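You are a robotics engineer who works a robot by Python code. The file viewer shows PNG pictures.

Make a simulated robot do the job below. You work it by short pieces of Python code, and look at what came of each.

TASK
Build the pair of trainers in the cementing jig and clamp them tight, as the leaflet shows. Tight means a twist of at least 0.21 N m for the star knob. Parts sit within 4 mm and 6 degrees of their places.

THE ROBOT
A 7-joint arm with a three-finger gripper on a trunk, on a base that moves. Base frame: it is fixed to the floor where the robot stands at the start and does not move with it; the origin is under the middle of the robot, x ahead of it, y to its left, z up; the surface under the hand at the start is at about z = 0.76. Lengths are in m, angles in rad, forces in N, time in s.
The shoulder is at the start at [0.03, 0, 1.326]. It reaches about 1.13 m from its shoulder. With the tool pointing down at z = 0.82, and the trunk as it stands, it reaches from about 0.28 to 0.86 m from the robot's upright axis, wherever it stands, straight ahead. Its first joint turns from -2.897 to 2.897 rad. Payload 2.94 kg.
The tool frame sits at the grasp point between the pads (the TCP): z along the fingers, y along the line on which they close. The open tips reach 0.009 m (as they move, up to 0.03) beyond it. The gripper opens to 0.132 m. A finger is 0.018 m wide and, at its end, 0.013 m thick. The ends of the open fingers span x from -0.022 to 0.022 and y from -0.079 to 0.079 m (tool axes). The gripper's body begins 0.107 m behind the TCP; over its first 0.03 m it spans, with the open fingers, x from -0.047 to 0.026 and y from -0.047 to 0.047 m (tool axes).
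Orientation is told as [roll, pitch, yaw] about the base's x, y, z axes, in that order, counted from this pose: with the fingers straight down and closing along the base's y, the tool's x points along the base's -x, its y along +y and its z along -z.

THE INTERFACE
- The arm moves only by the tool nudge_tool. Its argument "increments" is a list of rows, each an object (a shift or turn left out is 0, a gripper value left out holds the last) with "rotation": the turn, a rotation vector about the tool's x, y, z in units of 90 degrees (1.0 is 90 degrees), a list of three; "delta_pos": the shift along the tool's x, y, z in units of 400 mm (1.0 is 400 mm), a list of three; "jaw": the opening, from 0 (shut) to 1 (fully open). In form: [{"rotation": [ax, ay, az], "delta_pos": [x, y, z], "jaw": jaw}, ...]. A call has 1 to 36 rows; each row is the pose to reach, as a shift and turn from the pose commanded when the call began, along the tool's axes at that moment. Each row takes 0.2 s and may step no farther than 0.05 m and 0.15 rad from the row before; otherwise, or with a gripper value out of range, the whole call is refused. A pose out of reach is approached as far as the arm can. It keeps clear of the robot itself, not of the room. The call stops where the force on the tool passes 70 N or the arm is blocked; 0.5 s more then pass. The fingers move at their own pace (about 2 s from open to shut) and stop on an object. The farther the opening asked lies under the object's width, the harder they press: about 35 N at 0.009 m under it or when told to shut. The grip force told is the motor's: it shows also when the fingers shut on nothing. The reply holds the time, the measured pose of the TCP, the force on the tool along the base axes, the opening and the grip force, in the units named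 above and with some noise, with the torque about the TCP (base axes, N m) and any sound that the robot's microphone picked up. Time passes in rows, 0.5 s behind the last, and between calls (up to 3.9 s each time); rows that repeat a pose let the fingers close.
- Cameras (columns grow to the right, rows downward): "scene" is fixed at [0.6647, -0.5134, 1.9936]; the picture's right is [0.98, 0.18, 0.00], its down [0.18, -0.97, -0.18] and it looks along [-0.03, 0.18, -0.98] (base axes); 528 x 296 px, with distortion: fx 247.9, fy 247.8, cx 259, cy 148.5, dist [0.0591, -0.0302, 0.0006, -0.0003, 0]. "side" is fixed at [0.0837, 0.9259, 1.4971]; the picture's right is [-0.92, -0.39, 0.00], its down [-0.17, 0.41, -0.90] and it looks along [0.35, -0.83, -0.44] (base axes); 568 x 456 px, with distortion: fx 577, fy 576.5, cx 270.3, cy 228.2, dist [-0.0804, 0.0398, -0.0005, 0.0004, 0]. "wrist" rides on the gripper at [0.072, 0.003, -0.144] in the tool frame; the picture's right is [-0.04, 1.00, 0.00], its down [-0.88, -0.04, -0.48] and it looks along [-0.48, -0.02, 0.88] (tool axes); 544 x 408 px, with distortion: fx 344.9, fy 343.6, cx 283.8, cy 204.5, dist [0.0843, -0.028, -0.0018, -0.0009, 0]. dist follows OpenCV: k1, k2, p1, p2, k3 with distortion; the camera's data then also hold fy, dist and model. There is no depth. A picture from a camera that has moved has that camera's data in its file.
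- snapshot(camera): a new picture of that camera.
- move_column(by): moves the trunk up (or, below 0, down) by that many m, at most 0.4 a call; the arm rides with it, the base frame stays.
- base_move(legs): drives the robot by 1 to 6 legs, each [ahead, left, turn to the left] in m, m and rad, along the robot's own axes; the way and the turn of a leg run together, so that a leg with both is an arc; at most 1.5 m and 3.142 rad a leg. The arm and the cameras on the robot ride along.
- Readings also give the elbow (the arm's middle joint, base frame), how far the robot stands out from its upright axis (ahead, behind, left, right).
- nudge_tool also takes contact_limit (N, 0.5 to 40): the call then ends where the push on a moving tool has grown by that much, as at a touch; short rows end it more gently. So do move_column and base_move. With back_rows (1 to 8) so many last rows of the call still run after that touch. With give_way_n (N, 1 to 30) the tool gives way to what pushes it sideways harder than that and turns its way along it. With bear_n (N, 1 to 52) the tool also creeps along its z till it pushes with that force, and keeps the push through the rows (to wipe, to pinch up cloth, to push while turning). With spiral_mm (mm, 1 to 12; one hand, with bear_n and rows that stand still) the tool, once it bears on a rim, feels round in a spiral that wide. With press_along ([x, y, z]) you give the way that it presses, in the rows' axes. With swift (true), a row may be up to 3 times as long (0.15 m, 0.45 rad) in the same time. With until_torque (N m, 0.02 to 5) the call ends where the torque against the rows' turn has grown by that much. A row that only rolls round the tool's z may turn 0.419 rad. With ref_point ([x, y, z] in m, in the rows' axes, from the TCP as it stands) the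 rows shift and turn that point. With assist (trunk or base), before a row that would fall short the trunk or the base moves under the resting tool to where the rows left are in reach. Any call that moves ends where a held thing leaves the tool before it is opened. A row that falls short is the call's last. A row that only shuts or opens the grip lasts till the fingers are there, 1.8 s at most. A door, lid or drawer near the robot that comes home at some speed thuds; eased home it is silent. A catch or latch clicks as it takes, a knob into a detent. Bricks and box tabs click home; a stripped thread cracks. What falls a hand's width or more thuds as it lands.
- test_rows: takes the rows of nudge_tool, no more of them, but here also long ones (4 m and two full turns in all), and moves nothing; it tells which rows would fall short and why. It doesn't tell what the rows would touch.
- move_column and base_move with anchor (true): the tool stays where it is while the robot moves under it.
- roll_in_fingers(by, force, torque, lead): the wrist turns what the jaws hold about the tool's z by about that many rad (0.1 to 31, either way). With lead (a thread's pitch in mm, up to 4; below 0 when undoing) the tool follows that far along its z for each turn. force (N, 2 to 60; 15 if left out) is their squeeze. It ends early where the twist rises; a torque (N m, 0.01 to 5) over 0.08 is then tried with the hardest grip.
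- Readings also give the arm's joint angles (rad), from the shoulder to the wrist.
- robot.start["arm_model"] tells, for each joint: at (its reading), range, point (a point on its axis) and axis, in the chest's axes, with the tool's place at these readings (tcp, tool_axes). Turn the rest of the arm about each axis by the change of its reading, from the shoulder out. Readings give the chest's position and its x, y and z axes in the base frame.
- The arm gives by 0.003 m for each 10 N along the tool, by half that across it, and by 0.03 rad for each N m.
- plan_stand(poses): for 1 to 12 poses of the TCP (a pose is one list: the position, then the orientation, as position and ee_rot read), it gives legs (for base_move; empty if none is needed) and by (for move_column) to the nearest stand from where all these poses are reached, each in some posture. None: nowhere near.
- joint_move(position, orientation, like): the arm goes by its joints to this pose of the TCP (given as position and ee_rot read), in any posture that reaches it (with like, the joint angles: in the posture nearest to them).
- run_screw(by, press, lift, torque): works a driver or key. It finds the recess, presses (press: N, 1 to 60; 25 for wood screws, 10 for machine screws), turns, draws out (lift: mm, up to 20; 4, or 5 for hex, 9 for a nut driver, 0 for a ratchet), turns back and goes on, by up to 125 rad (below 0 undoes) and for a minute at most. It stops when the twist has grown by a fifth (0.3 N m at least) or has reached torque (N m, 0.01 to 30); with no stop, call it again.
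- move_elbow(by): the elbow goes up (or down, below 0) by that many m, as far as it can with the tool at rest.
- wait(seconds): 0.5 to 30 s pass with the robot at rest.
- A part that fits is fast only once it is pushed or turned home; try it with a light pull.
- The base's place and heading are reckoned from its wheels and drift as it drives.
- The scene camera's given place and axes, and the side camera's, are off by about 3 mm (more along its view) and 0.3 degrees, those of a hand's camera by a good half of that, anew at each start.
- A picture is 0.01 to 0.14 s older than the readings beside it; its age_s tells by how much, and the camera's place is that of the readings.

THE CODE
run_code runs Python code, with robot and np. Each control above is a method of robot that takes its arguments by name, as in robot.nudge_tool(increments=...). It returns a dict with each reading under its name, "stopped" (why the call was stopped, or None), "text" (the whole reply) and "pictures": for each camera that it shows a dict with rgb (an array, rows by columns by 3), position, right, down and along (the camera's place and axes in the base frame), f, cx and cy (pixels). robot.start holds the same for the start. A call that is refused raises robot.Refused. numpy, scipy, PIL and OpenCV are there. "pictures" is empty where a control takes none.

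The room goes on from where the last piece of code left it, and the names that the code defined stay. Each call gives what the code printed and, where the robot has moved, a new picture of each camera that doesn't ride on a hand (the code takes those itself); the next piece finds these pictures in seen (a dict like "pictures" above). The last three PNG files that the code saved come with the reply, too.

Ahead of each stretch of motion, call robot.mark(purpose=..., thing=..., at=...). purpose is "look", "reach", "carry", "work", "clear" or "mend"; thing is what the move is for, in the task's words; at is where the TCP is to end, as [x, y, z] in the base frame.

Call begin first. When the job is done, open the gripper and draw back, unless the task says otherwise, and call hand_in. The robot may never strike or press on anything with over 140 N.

Request:
begin()

```text
The code runs in /workdir/runs/start0.
t: 0.0
position: [0.237, -0.4661, 1.1272]
ee_rot: [0.001, 0.002, 0.001]
contact_force: [-0.1, -0.1, 0.2]
wrist_torque: [-0.02, 0.02, 0.02]
grip_width: 0.1318
finger_force: 0.0
joint angles: [1.154, 0.155, 0.552, 1.745, 0.0, 0.688, -1.154]
elbow: [0.1153, -0.192, 1.6922]
trunk travel left (down, up): [-0.389, 0.151]
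robot x, y, heading: [-0.0022, -0.0042, 0.0]
stands out: [0.297, 0.27, 0.27, 0.554]
chest position: [0.0025, -0.0028, 1.3246]
chest axes: [[1.0, 0.0, -0.002], [0.0, 1.0, 0.0025], [0.002, -0.0025, 1.0]]
at 0 s; pictures: scene, side
```

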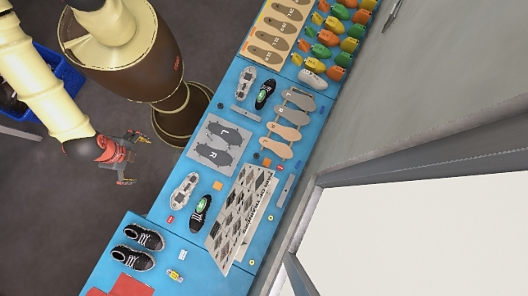

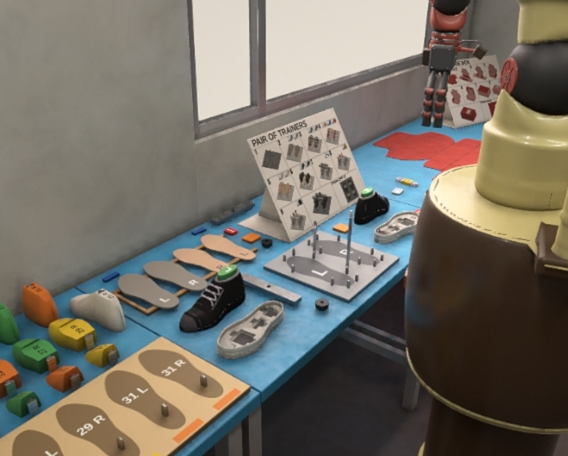

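```python
import cv2, json
from PIL import Image
s=robot.start
print(s.keys())
for k,v in s.items():
    if k!='pictures': print(k, v)
for k,p in s['pictures'].items():
    print(k,{a:b for a,b in p.items() if a!='rgb'}, p['rgb'].shape)
def up(rgb,name,sc=3,box=None):
    if box is not None:
        x0,y0,x1,y1=box; rgb=rgb[y0:y1,x0:x1]
    im=cv2.resize(rgb,None,fx=sc,fy=sc,interpolation=cv2.INTER_CUBIC)
    Image.fromarray(im).save(name)
up(s['pictures']['scene']['rgb'],'scene0.png',5,(130,20,350,296))
up(s['pictures']['side']['rgb'],'side0.png',4,(90,90,430,380))
w=robot.snapshot(camera='wrist')
print(w.keys())
up(w['pictures']['wrist']['rgb'],'w0.png',2)
```

```text
dict_keys(['stopped', 'text', 't', 'position', 'ee_rot', 'contact_force', 'wrist_torque', 'grip_width', 'finger_force', 'joint angles', 'elbow', 'trunk travel left (down, up)', 'robot x, y, heading', 'stands out', 'chest position', 'chest axes', 'pictures', 'arm_model'])
stopped None
text t: 0.0
position: [0.237, -0.4661, 1.1272]
ee_rot: [0.001, 0.002, 0.001]
contact_force: [-0.1, -0.1, 0.2]
wrist_torque: [-0.02, 0.02, 0.02]
grip_width: 0.1318
finger_force: 0.0
joint angles: [1.154, 0.155, 0.552, 1.745, 0.0, 0.688, -1.154]
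elbow: [0.1153, -0.192, 1.6922]
trunk travel left (down, up): [-0.389, 0.151]
robot x, y, heading: [-0.0022, -0.0042, 0.0]
stands out: [0.297, 0.27, 0.27, 0.554]
chest position: [0.0025, -0.0028, 1.3246]
chest axes: [[1.0, 0.0, -0.002], [0.0, 1.0, 0.0025], [0.002, -0.0025, 1.0]]
t 0.0
position [0.237, -0.4661, 1.1272]
ee_rot [0.001, 0.002, 0.001]
contact_force [-0.1, -0.1, 0.2]
wrist_torque [-0.02, 0.02, 0.02]
grip_width 0.1318
finger_force 0.0
joint angles [1.154, 0.155, 0.552, 1.745, 0.0, 0.688, -1.154]
elbow [0.1153, -0.192, 1.6922]
trunk travel left (down, up) [-0.389, 0.151]
robot x, y, heading [-0.0022, -0.0042, 0.0]
stands out [0.297, 0.27, 0.27, 0.554]
chest position [0.0025, -0.0028, 1.3246]
chest axes [[1.0, 0.0, -0.002], [0.0, 1.0, 0.0025], [0.002, -0.0025, 1.0]]
arm_model {'at': [1.15366, 0.15481, 0.55222, 1.74533, 0.00035, 0.68766, -1.15401], 'range': [[-2.86234, 2.86234], [-1.46608, 2.05949], [-0.45379, 1.65806], [0.03491, 2.56563], [-2.86234, 2.86234], [-2.00713, 2.00713], [-3.00197, 3.00197]], 'point': [[0.0277, 0.0029, -0.1769], [0.0273, 0.0034, 0.0011], [0.0408, -0.0276, 0.2222], [0.1122, -0.1889, 0.3657], [0.1594, -0.2953, 0.2906], [0.2322, -0.459, 0.0746], [0.2324, -0.4593, 0.0046]], 'axis': [[0.002, -0.0025, -1.0], [0.9142, 0.4052, 0.0008], [0.9142, 0.4052, 0.0008], [0.9142, 0.4052, 0.0008], [0.2593, -0.5835, -0.7696], [0.9144, 0.4049, 0.0011], [0.003, -0.0041, -1.0]], 'slides': [False, False, False, False, False, False, False], 'tcp': [0.233, -0.4601, -0.1934], 'tool_axes': [[-1.0, 0.0, -0.003], [0.0, 1.0, -0.0041], [0.003, -0.0041, -1.0]]}
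scene {'position': array([ 0.6647, -0.5134,  1.9936]), 'right': array([0.9831, 0.1829, 0.    ]), 'down': array([ 0.1799, -0.9671, -0.1797]), 'along': array([-0.0329,  0.1766, -0.9837]), 'f': 247.9, 'cx': 259.0, 'cy': 148.5, 'fy': 247.8, 'dist': array([ 0.0591, -0.0302,  0.0006, -0.0003,  0.    ]), 'model': 'radial', 'age_s': 0.139} (296, 528, 3)
wrist {'position': array([ 0.166 , -0.4642,  1.2702]), 'right': array([0.0422, 0.9991, 0.0015]), 'down': array([ 0.8791, -0.0379,  0.4752]), 'along': array([ 0.4748, -0.0187, -0.8798]), 'f': 344.9, 'cx': 283.8, 'cy': 204.5, 'fy': 343.6, 'dist': array([ 0.0843, -0.028 , -0.0018, -0.0009,  0.    ]), 'model': 'radial', 'age_s': 0.119} (408, 544, 3)
side {'position': array([0.0837, 0.9259, 1.4971]), 'right': array([-0.9214, -0.3887,  0.    ]), 'down': array([-0.1729,  0.4098, -0.8956]), 'along': array([ 0.3481, -0.8252, -0.4448]), 'f': 577.0, 'cx': 270.3, 'cy': 228.2, 'fy': 576.5, 'dist': array([-0.0804,  0.0398, -0.0005,  0.0004,  0.    ]), 'model': 'radial', 'age_s': 0.129} (456, 568, 3)
dict_keys(['stopped', 'text', 'taken', 'pictures'])
at 0 s; pictures: scene0.png, side0.png, w0.png
```

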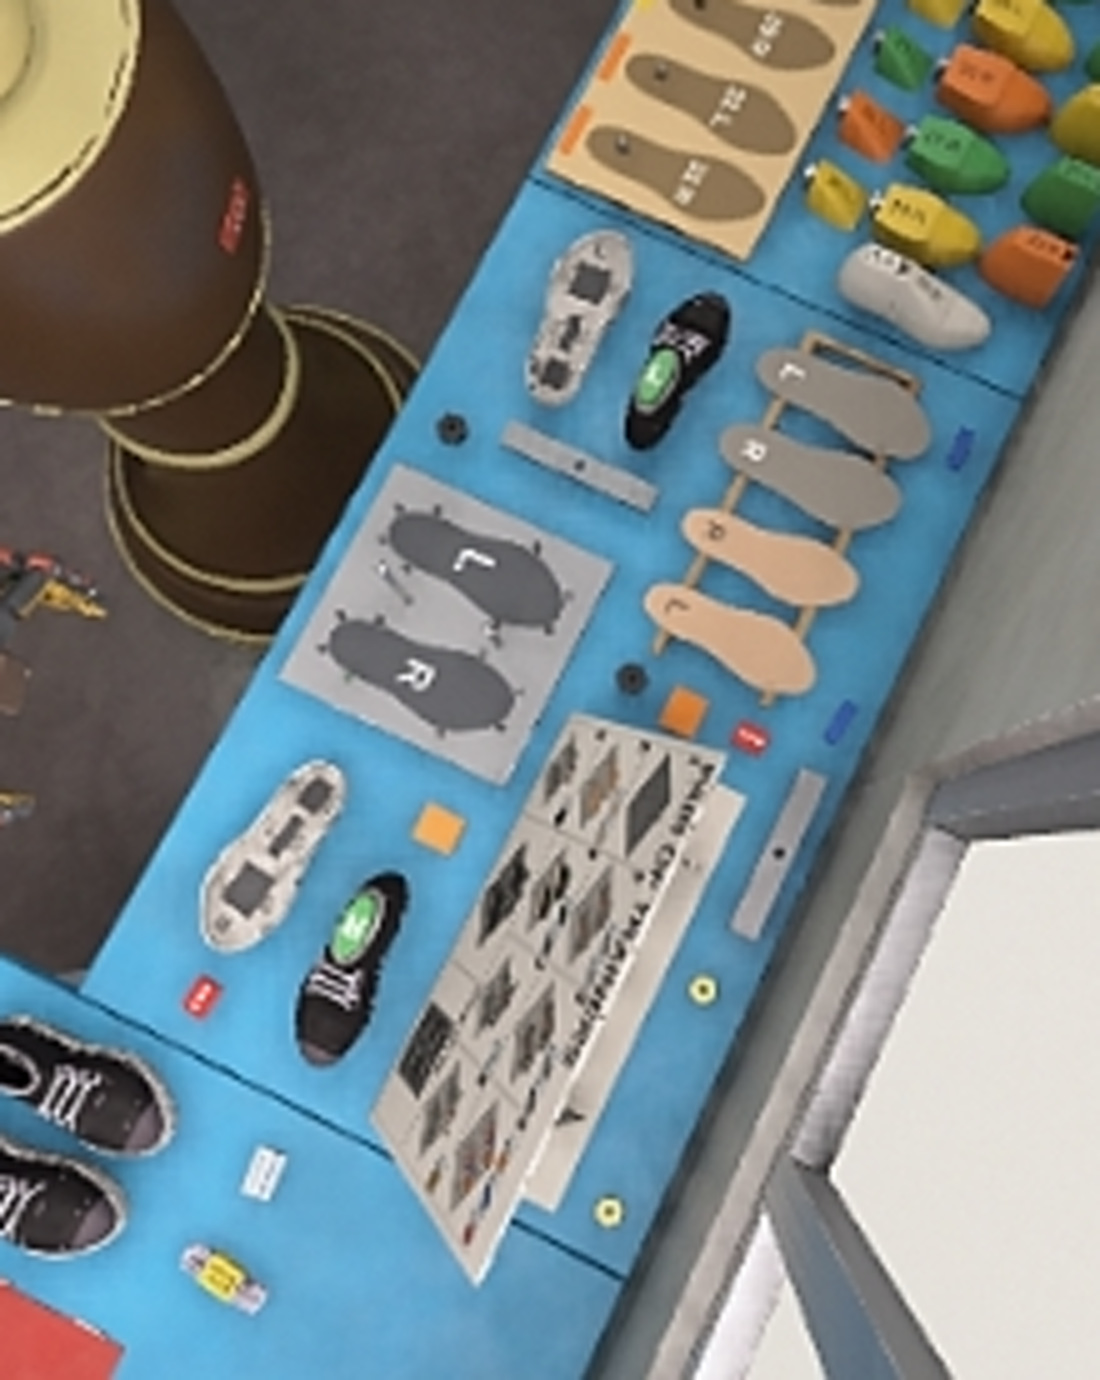

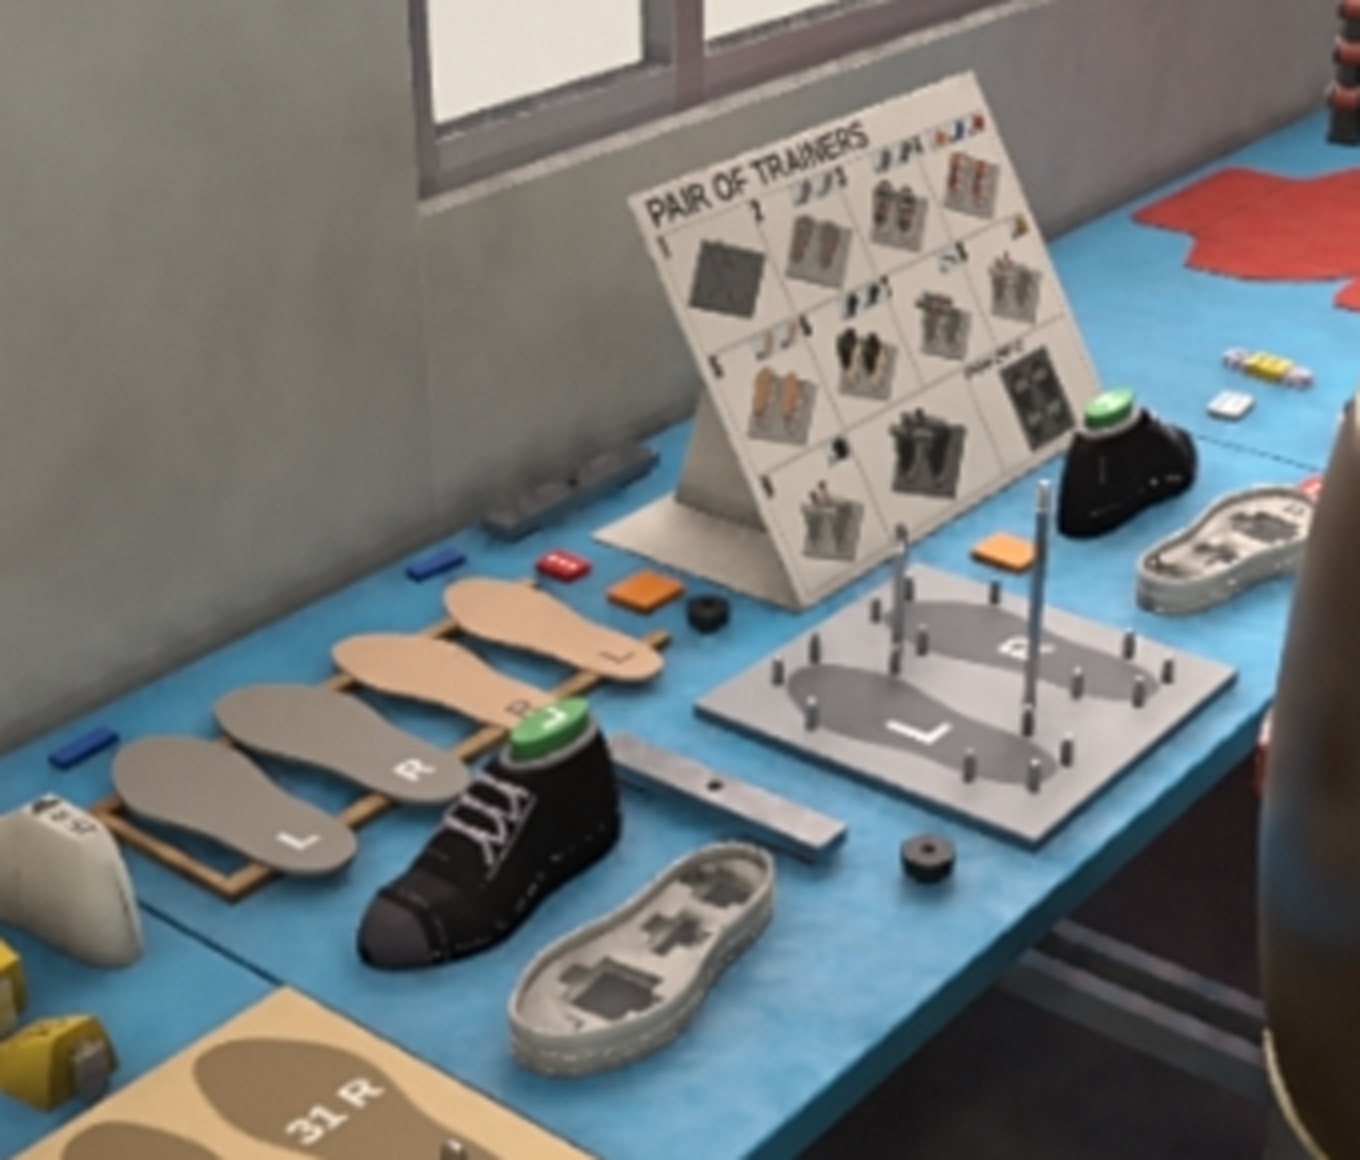

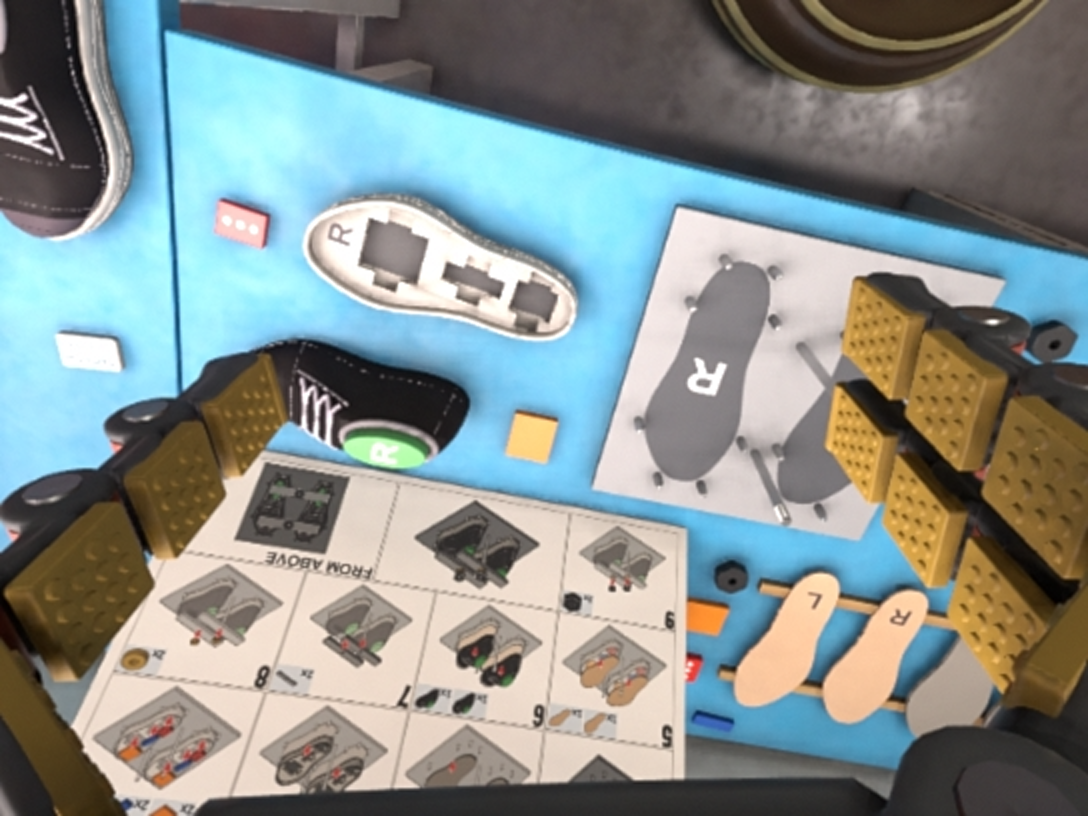

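```python
def snap(cam,n=1):
    ims=[];p=None
    for i in range(n):
        p=robot.snapshot(camera=cam)['pictures'][cam]
        ims.append(p['rgb'].astype(np.float32))
    p=dict(p); p['rgb']=np.clip(np.mean(ims,0)+0.5,0,255).astype(np.uint8); p['sd']=np.std(ims,0).mean()
    return p
W0=snap('wrist',8); S0=snap('scene',8); D0=snap('side',8)
print(W0['sd'],S0['sd'],D0['sd'])
def up(rgb,name,sc=3,box=None,rot=0):
    if box is not None:
        x0,y0,x1,y1=box; rgb=rgb[y0:y1,x0:x1]
    im=cv2.resize(rgb,None,fx=sc,fy=sc,interpolation=cv2.INTER_CUBIC)
    if rot: im=np.ascontiguousarray(np.rot90(im,rot))
    Image.fromarray(im).save(name)
up(W0['rgb'],'a.png',5,(30,220,360,408),2)
up(D0['rgb'],'b.png',9,(240,100,375,250))
up(S0['rgb'],'c.png',9,(195,155,290,285),1)
```

```text
4.781905 0.6907894 0.6904244
at 0 s; pictures: a.png, b.png, c.png
```

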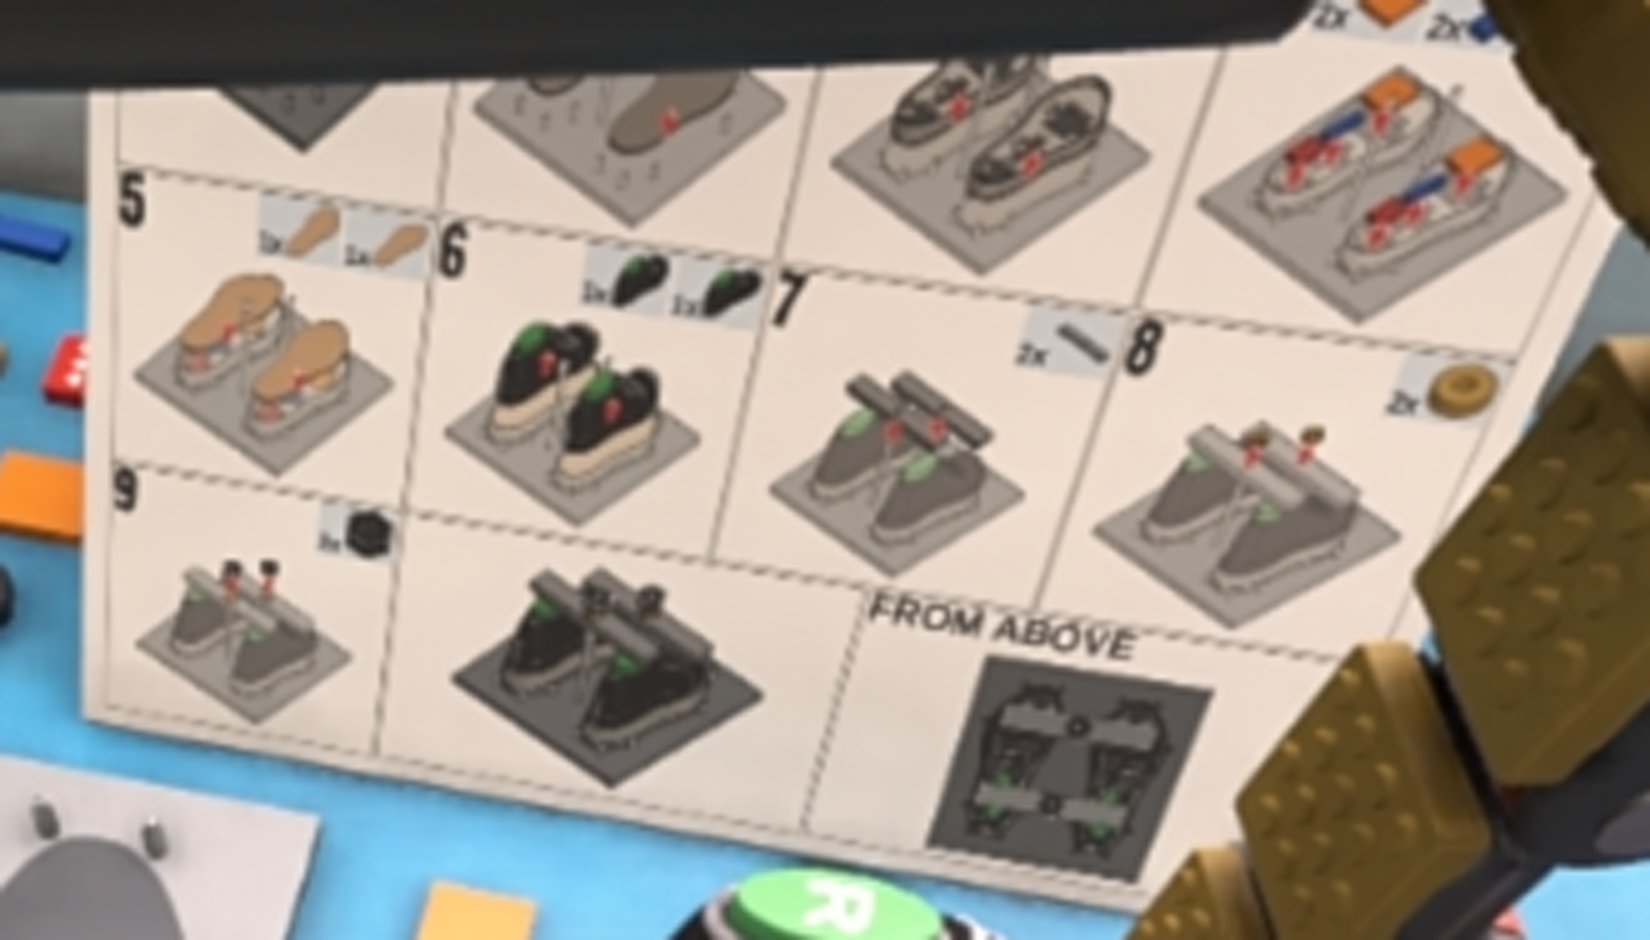

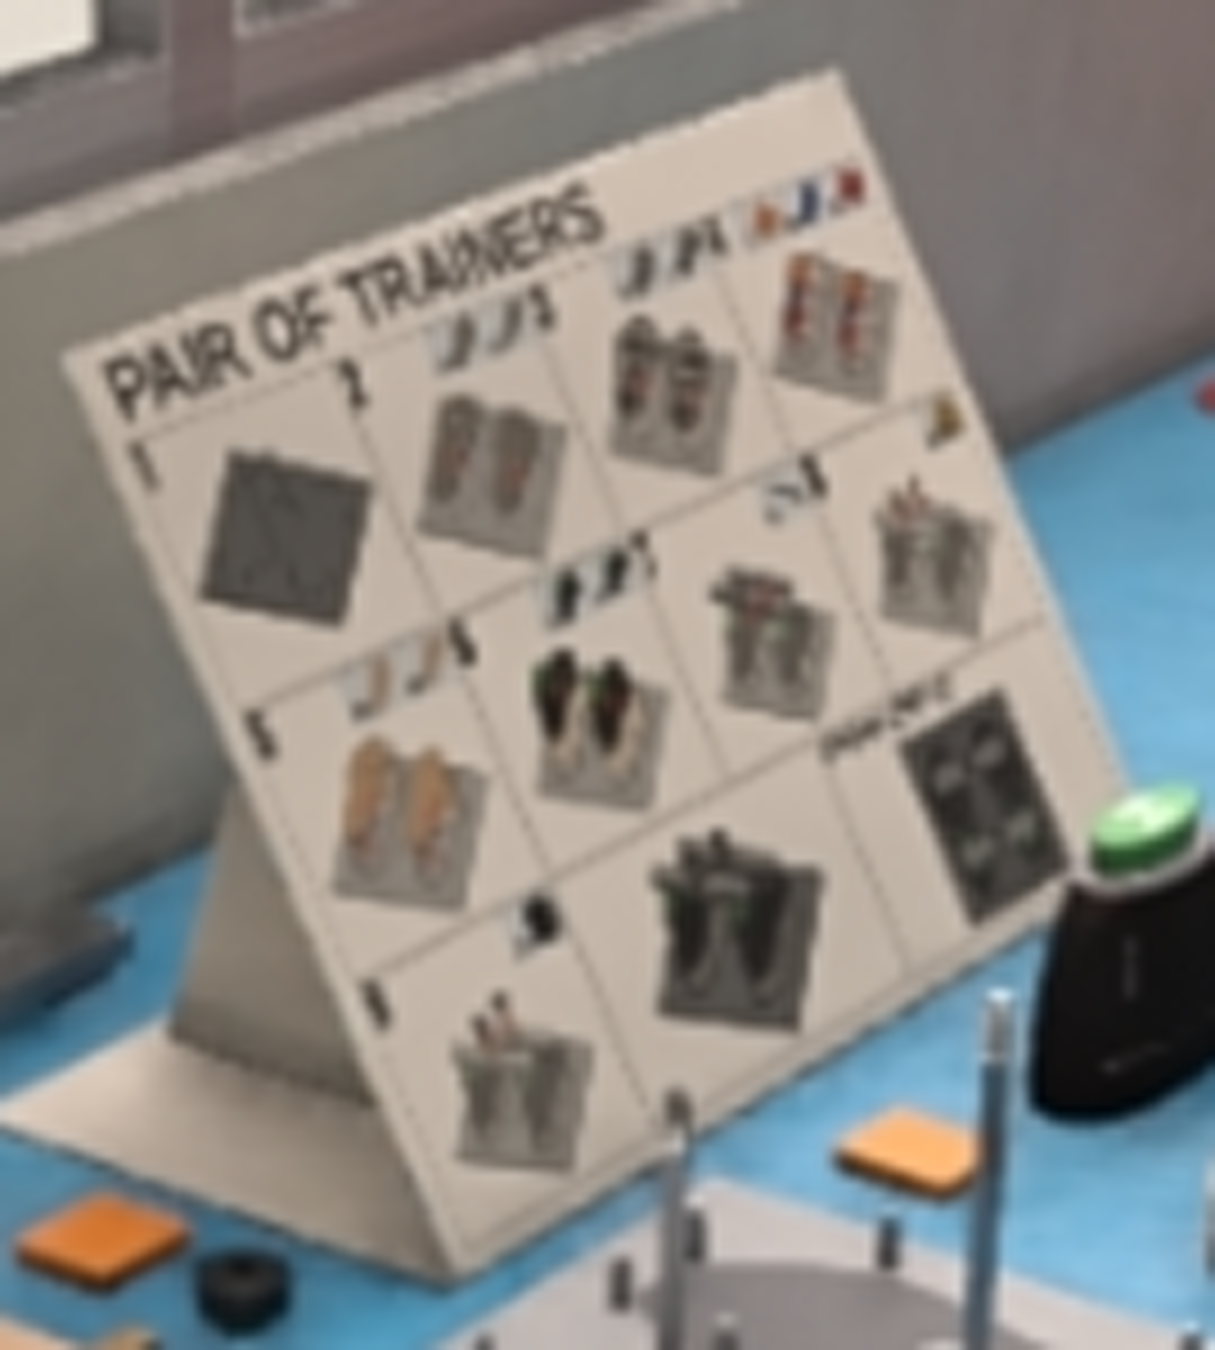

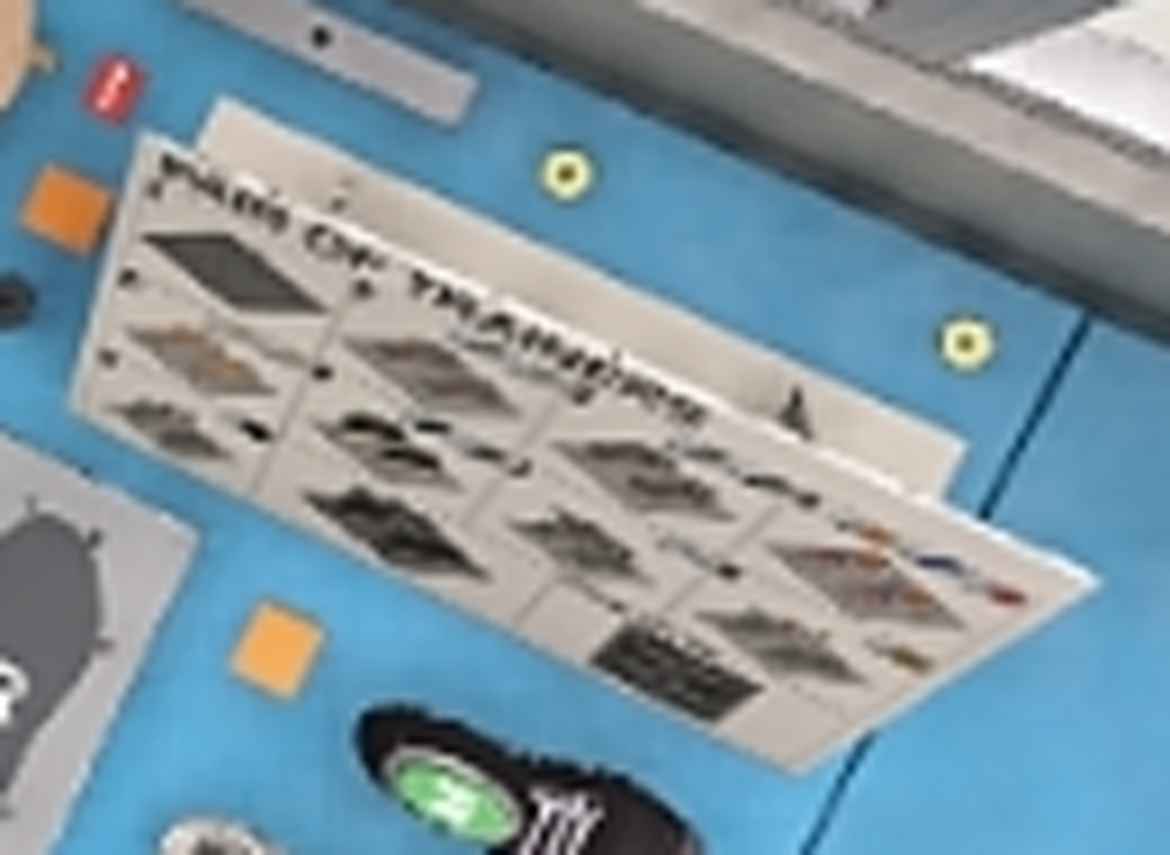

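```python
def Kd(p):
    return np.array([[p['f'],0,p['cx']],[0,p.get('fy',p['f']),p['cy']],[0,0,1.]]), np.array(p.get('dist',np.zeros(5)),float)
def Rc(p):
    R=np.array([p['right'],p['down'],p['along']],float)
    u,s_,vt=np.linalg.svd(R); return u@vt
def ray(p,uv):
    K,d=Kd(p)
    uv=np.array(uv,float).reshape(-1,1,2)
    n=cv2.undistortPointsIter(uv,K,d,None,None,(cv2.TERM_CRITERIA_COUNT|cv2.TERM_CRITERIA_EPS,50,1e-9)).reshape(-1,2)
    r=np.c_[n,np.ones(len(n))]@Rc(p)
    return r/np.linalg.norm(r,axis=1,keepdims=True)
def onz(p,uv,z):
    r=ray(p,uv); o=np.array(p['position'])
    t=(z-o[2])/r[:,2]
    return (o+r*t[:,None]).squeeze()
def proj(p,P):
    K,d=Kd(p); P=np.array(P,float).reshape(-1,3)
    c=(P-np.array(p['position']))@Rc(p).T
    x=c[:,0]/c[:,2]; y=c[:,1]/c[:,2]; r2=x*x+y*y
    k1,k2,p1,p2,k3=d
    rad=1+k1*r2+k2*r2**2+k3*r2**3
    xd=x*rad+2*p1*x*y+p2*(r2+2*x*x); yd=y*rad+p1*(r2+2*y*y)+2*p2*x*y
    o=np.c_[K[0,0]*xd+K[0,2],K[1,1]*yd+K[1,2]]
    o[(c[:,2]<0.01)|(r2>2.2)]=-1e4
    return o.squeeze()
def tri(obs):
    A=np.zeros((3,3));b=np.zeros(3);L=[]
    for p,uv in obs:
        r=ray(p,uv)[0];o=np.array(p['position']);M=np.eye(3)-np.outer(r,r);A+=M;b+=M@o;L.append((M,o))
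    X=np.linalg.solve(A,b)
    return X,[round(float(np.linalg.norm(M@(X-o)))*1000,1) for M,o in L]
np.set_printoptions(precision=4,suppress=True,linewidth=150)
# pixel from upscaled crops
def U(x,y,sc,x0=0,y0=0): return ((x+0.5)/sc-0.5+x0,(y+0.5)/sc-0.5+y0)
sc_=lambda x,y:U(x,y,5,130,20); sd_=lambda x,y:U(x,y,4,90,90); wr_=lambda x,y:U(x,y,2)
pts={'jig_nearL':[(S0,sc_(396,463)),(D0,sd_(1036,836)),(W0,wr_(1004,279))],
'jig_nearR':[(S0,sc_(278,680)),(D0,sd_(1237,671)),(W0,wr_(677,205))],
'jig_farR':[(S0,sc_(503,786)),(D0,sd_(914,562)),(W0,wr_(594,487))],
'jig_farL':[(S0,sc_(613,564)),(D0,sd_(695,707)),(W0,wr_(862,541))],
'knob1':[(S0,sc_(452,429)),(D0,sd_(928,848)),(W0,wr_(1054,342))],
'knob2':[(S0,sc_(631,678)),(D0,sd_(708,603)),(W0,wr_(732,578))],
'orange1':[(S0,sc_(440,828)),(D0,sd_(1006,549)),(W0,wr_(532,438))],
'rodfar':[(D0,sd_(901,527)),(W0,wr_(785,520))],
'rodnear':[(S0,sc_(383,567)),(D0,sd_(1044,484))],
'upperR':[(S0,sc_(354,924)),(D0,sd_(1110,402)),(W0,wr_(386,450))],
'upperL':[(S0,sc_(657,376)),(D0,sd_(550,718))],
'leafTL':[(S0,sc_(724,753)),(D0,sd_(628,198))],
'leafTR':[(S0,sc_(479,1286)),(D0,sd_(972,70))],
'leafBL':[(S0,sc_(571,714)),(D0,sd_(800,605)),(W0,wr_(686,528))],
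'barhole1':[(S0,sc_(579,466)),(D0,sd_(715,786))],
'barhole2':[(S0,sc_(779,853)),(D0,sd_(574,483))],
'red2':[(S0,sc_(750,738)),(D0,sd_(563,563))],
'blue1':[(S0,sc_(961,449)),(D0,sd_(84,746))],
'blue2':[(S0,sc_(841,723)),(D0,sd_(437,563)),(W0,wr_(713,722))],
}
for k,v in pts.items(): print(k,*tri(v))
```

```text
jig_nearL [ 0.3412 -0.1548  0.7745] [4.4, 5.4, 1.2]
jig_nearR [ 0.2755 -0.3933  0.7732] [5.2, 5.4, 1.9]
jig_farR [ 0.5151 -0.4563  0.7737] [4.4, 6.2, 2.8]
jig_farL [ 0.5796 -0.2167  0.7729] [5.2, 4.5, 1.0]
knob1 [ 0.3908 -0.1102  0.7805] [4.2, 5.6, 1.6]
knob2 [ 0.6182 -0.3304  0.7802] [3.7, 6.1, 2.9]
orange1 [ 0.4634 -0.5071  0.7715] [4.7, 6.0, 2.1]
rodfar [ 0.4854 -0.3196  0.8665] [2.9, 2.9]
rodnear [ 0.3894 -0.2953  0.9263] [2.3, 2.3]
upperR [ 0.4196 -0.6037  0.8545] [4.0, 5.0, 2.3]
upperL [ 0.5914 -0.0447  0.8544] [4.1, 4.1]
leafTL [ 0.7113 -0.4117  1.0281] [4.6, 4.6]
leafTR [ 0.602  -0.8183  1.0296] [2.2, 2.2]
leafBL [ 0.5672 -0.3737  0.7687] [5.6, 7.4, 2.8]
barhole1 [ 0.5264 -0.1243  0.7806] [4.7, 4.7]
barhole2 [ 0.7897 -0.4716  0.7803] [3.5, 3.5]
red2 [ 0.7453 -0.3657  0.7711] [4.6, 4.6]
blue1 [ 0.9072 -0.0309  0.7684] [3.4, 3.4]
blue2 [ 0.8301 -0.3348  0.7673] [2.8, 4.1, 1.6]
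at 0 s; pictures: none, as the robot has not moved
```

```python
TH=np.radians(-15.0)
eu=np.array([np.cos(TH),np.sin(TH),0]); ev=np.array([-np.sin(TH),np.cos(TH),0]); ez=np.array([0,0,1.])
def B(u,v,z): return u*eu+v*ev+z*ez
def toB(P): 
    P=np.array(P,float); return np.stack([P@eu,P@ev,P@ez],-1)
def ortho(p,u0,u1,v0,v1,z,res=0.001,grid=0.02,name=None,lab=True):
    # picture: up = +u (away), left = +v
    us=np.arange(u1,u0,-res); vs=np.arange(v1,v0,-res)
    Ug,Vg=np.meshgrid(us,vs,indexing='ij')
    P=Ug[...,None]*eu+Vg[...,None]*ev+z*ez
    uv=proj(p,P.reshape(-1,3)).reshape(len(us),len(vs),2).astype(np.float32)
    im=cv2.remap(p['rgb'],uv[...,0],uv[...,1],cv2.INTER_CUBIC)
    if grid:
        ov=im.copy()
        for u in np.arange(np.ceil(u0/grid-1e-9)*grid,u1,grid):
            y=int(round((u1-u)/res)); cv2.line(ov,(0,y),(im.shape[1],y),(255,255,0),1)
        for v in np.arange(np.ceil(v0/grid-1e-9)*grid,v1,grid):
            x=int(round((v1-v)/res)); cv2.line(ov,(x,0),(x,im.shape[0]),(255,255,0),1)
        im=cv2.addWeighted(ov,0.3,im,0.7,0)
        if lab:
            for u in np.arange(np.ceil(u0/grid-1e-9)*grid,u1,grid):
                y=int(round((u1-u)/res)); cv2.putText(im,'%.2f'%u,(0,y+4),0,0.4,(255,0,0),1)
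            for v in np.arange(np.ceil(v0/grid-1e-9)*grid,v1,grid):
                x=int(round((v1-v)/res)); cv2.putText(im,'%.2f'%v,(x-18,12),0,0.4,(255,0,0),1)
    if name: Image.fromarray(im).save(name)
    return im
ortho(S0,0.3,1.0,-0.75,0.35,0.765,0.0007,0.05,'a.png')
ortho(W0,0.35,0.65,-0.66,-0.05,0.772,0.0004,0.02,'b.png')
ortho(D0,0.3,1.0,-0.45,0.35,0.768,0.0006,0.05,'c.png');
```

```text
at 0 s; pictures: a.png, b.png, c.png
```

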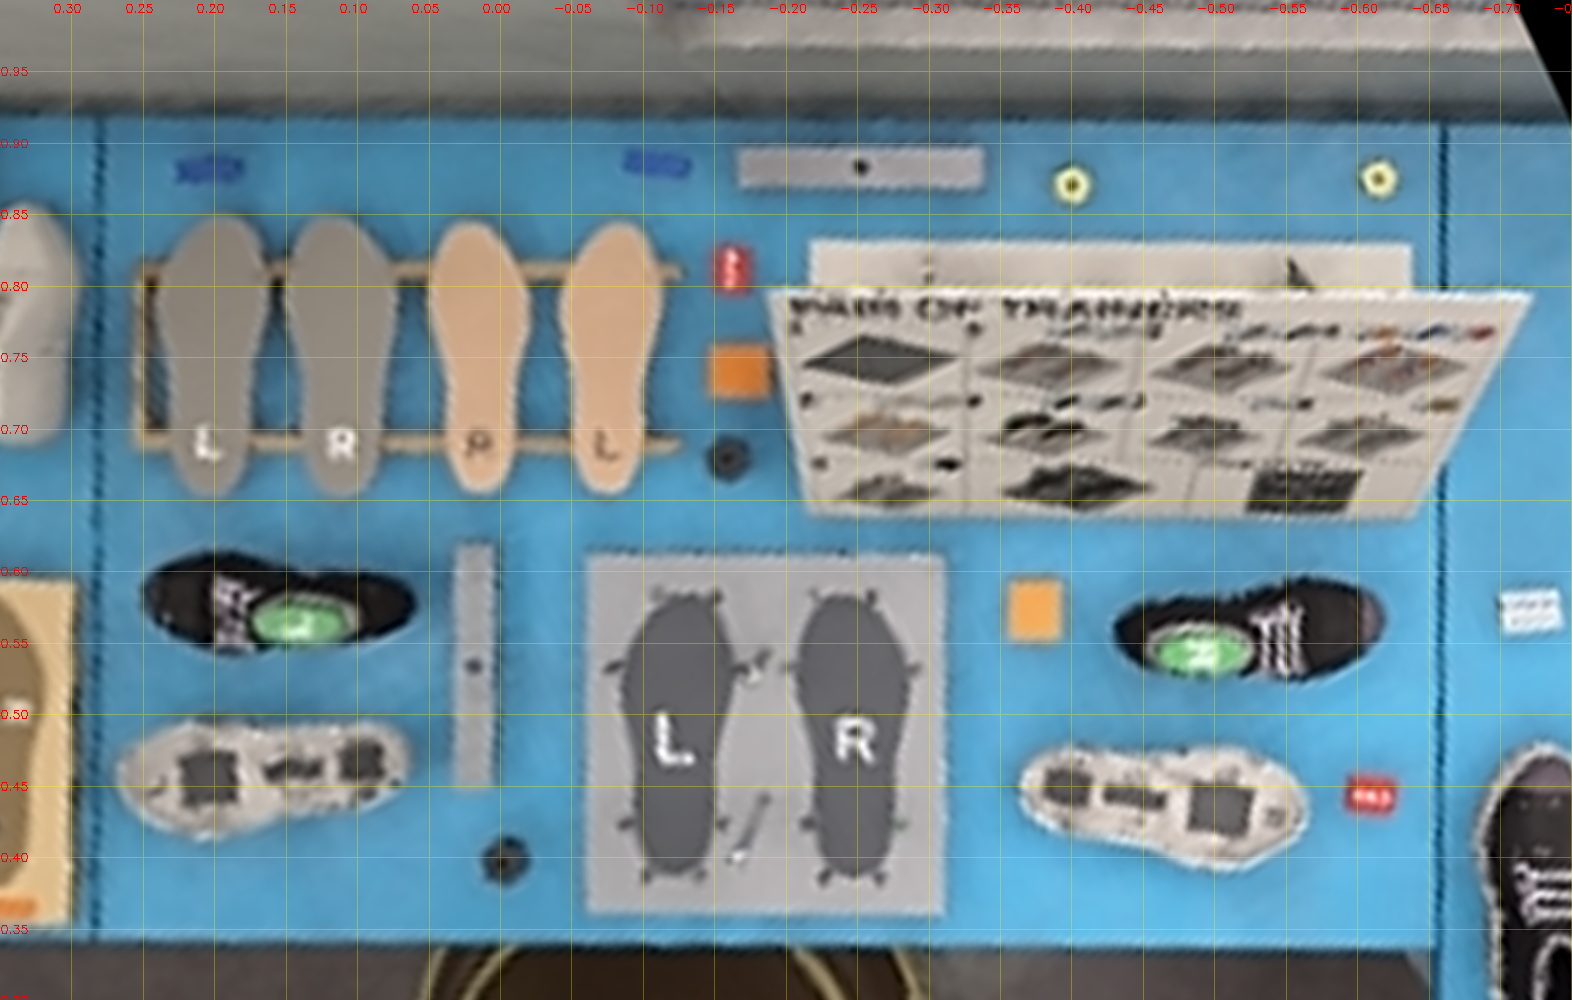

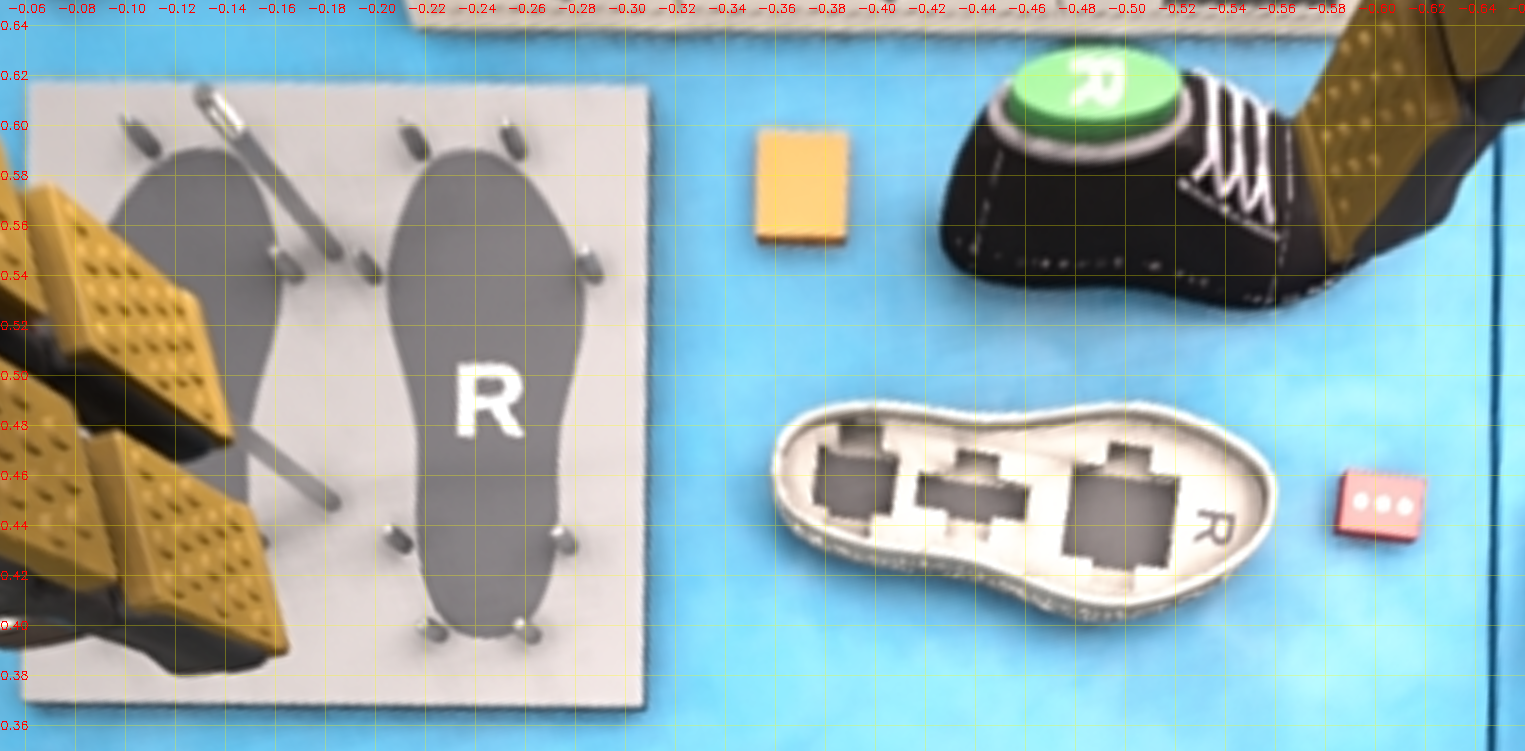

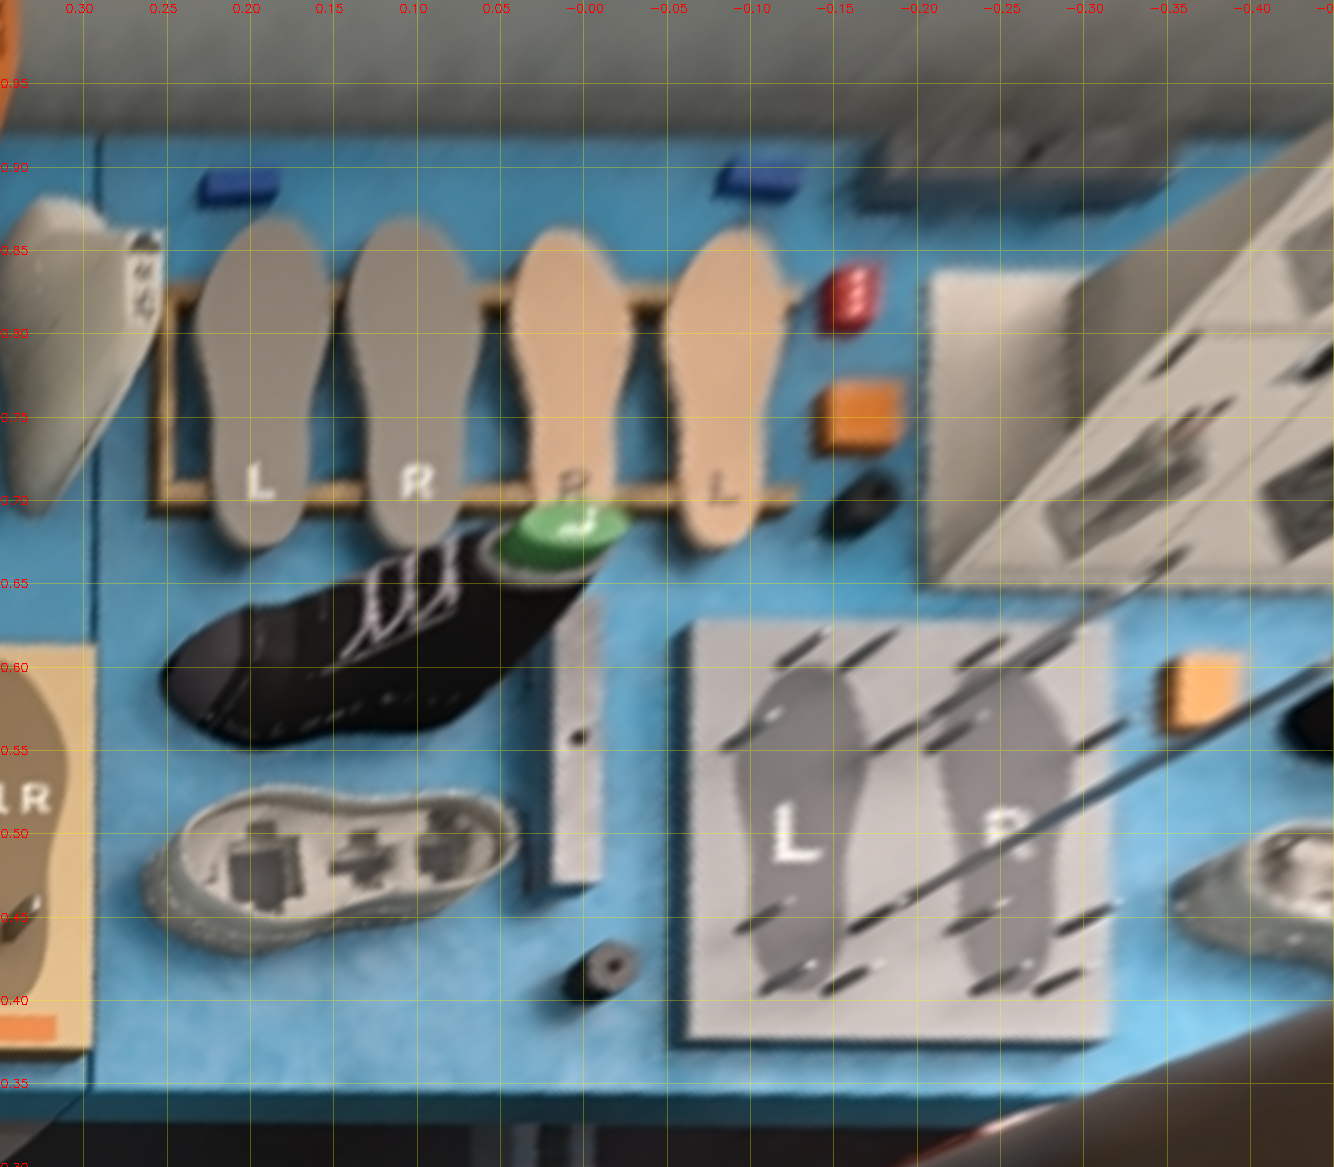

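```python
up(S0['rgb'],'a.png',6,(230,90,420,296))
up(D0['rgb'],'b.png',4,(150,0,480,240))
up(S0['rgb'],'c.png',8,(0,60,160,210))
print(robot.start['arm_model'])
```

```text
{'at': [1.15366, 0.15481, 0.55222, 1.74533, 0.00035, 0.68766, -1.15401], 'range': [[-2.86234, 2.86234], [-1.46608, 2.05949], [-0.45379, 1.65806], [0.03491, 2.56563], [-2.86234, 2.86234], [-2.00713, 2.00713], [-3.00197, 3.00197]], 'point': [[0.0277, 0.0029, -0.1769], [0.0273, 0.0034, 0.0011], [0.0408, -0.0276, 0.2222], [0.1122, -0.1889, 0.3657], [0.1594, -0.2953, 0.2906], [0.2322, -0.459, 0.0746], [0.2324, -0.4593, 0.0046]], 'axis': [[0.002, -0.0025, -1.0], [0.9142, 0.4052, 0.0008], [0.9142, 0.4052, 0.0008], [0.9142, 0.4052, 0.0008], [0.2593, -0.5835, -0.7696], [0.9144, 0.4049, 0.0011], [0.003, -0.0041, -1.0]], 'slides': [False, False, False, False, False, False, False], 'tcp': [0.233, -0.4601, -0.1934], 'tool_axes': [[-1.0, 0.0, -0.003], [0.0, 1.0, -0.0041], [0.003, -0.0041, -1.0]]}
at 0 s; pictures: a.png, b.png, c.png
```

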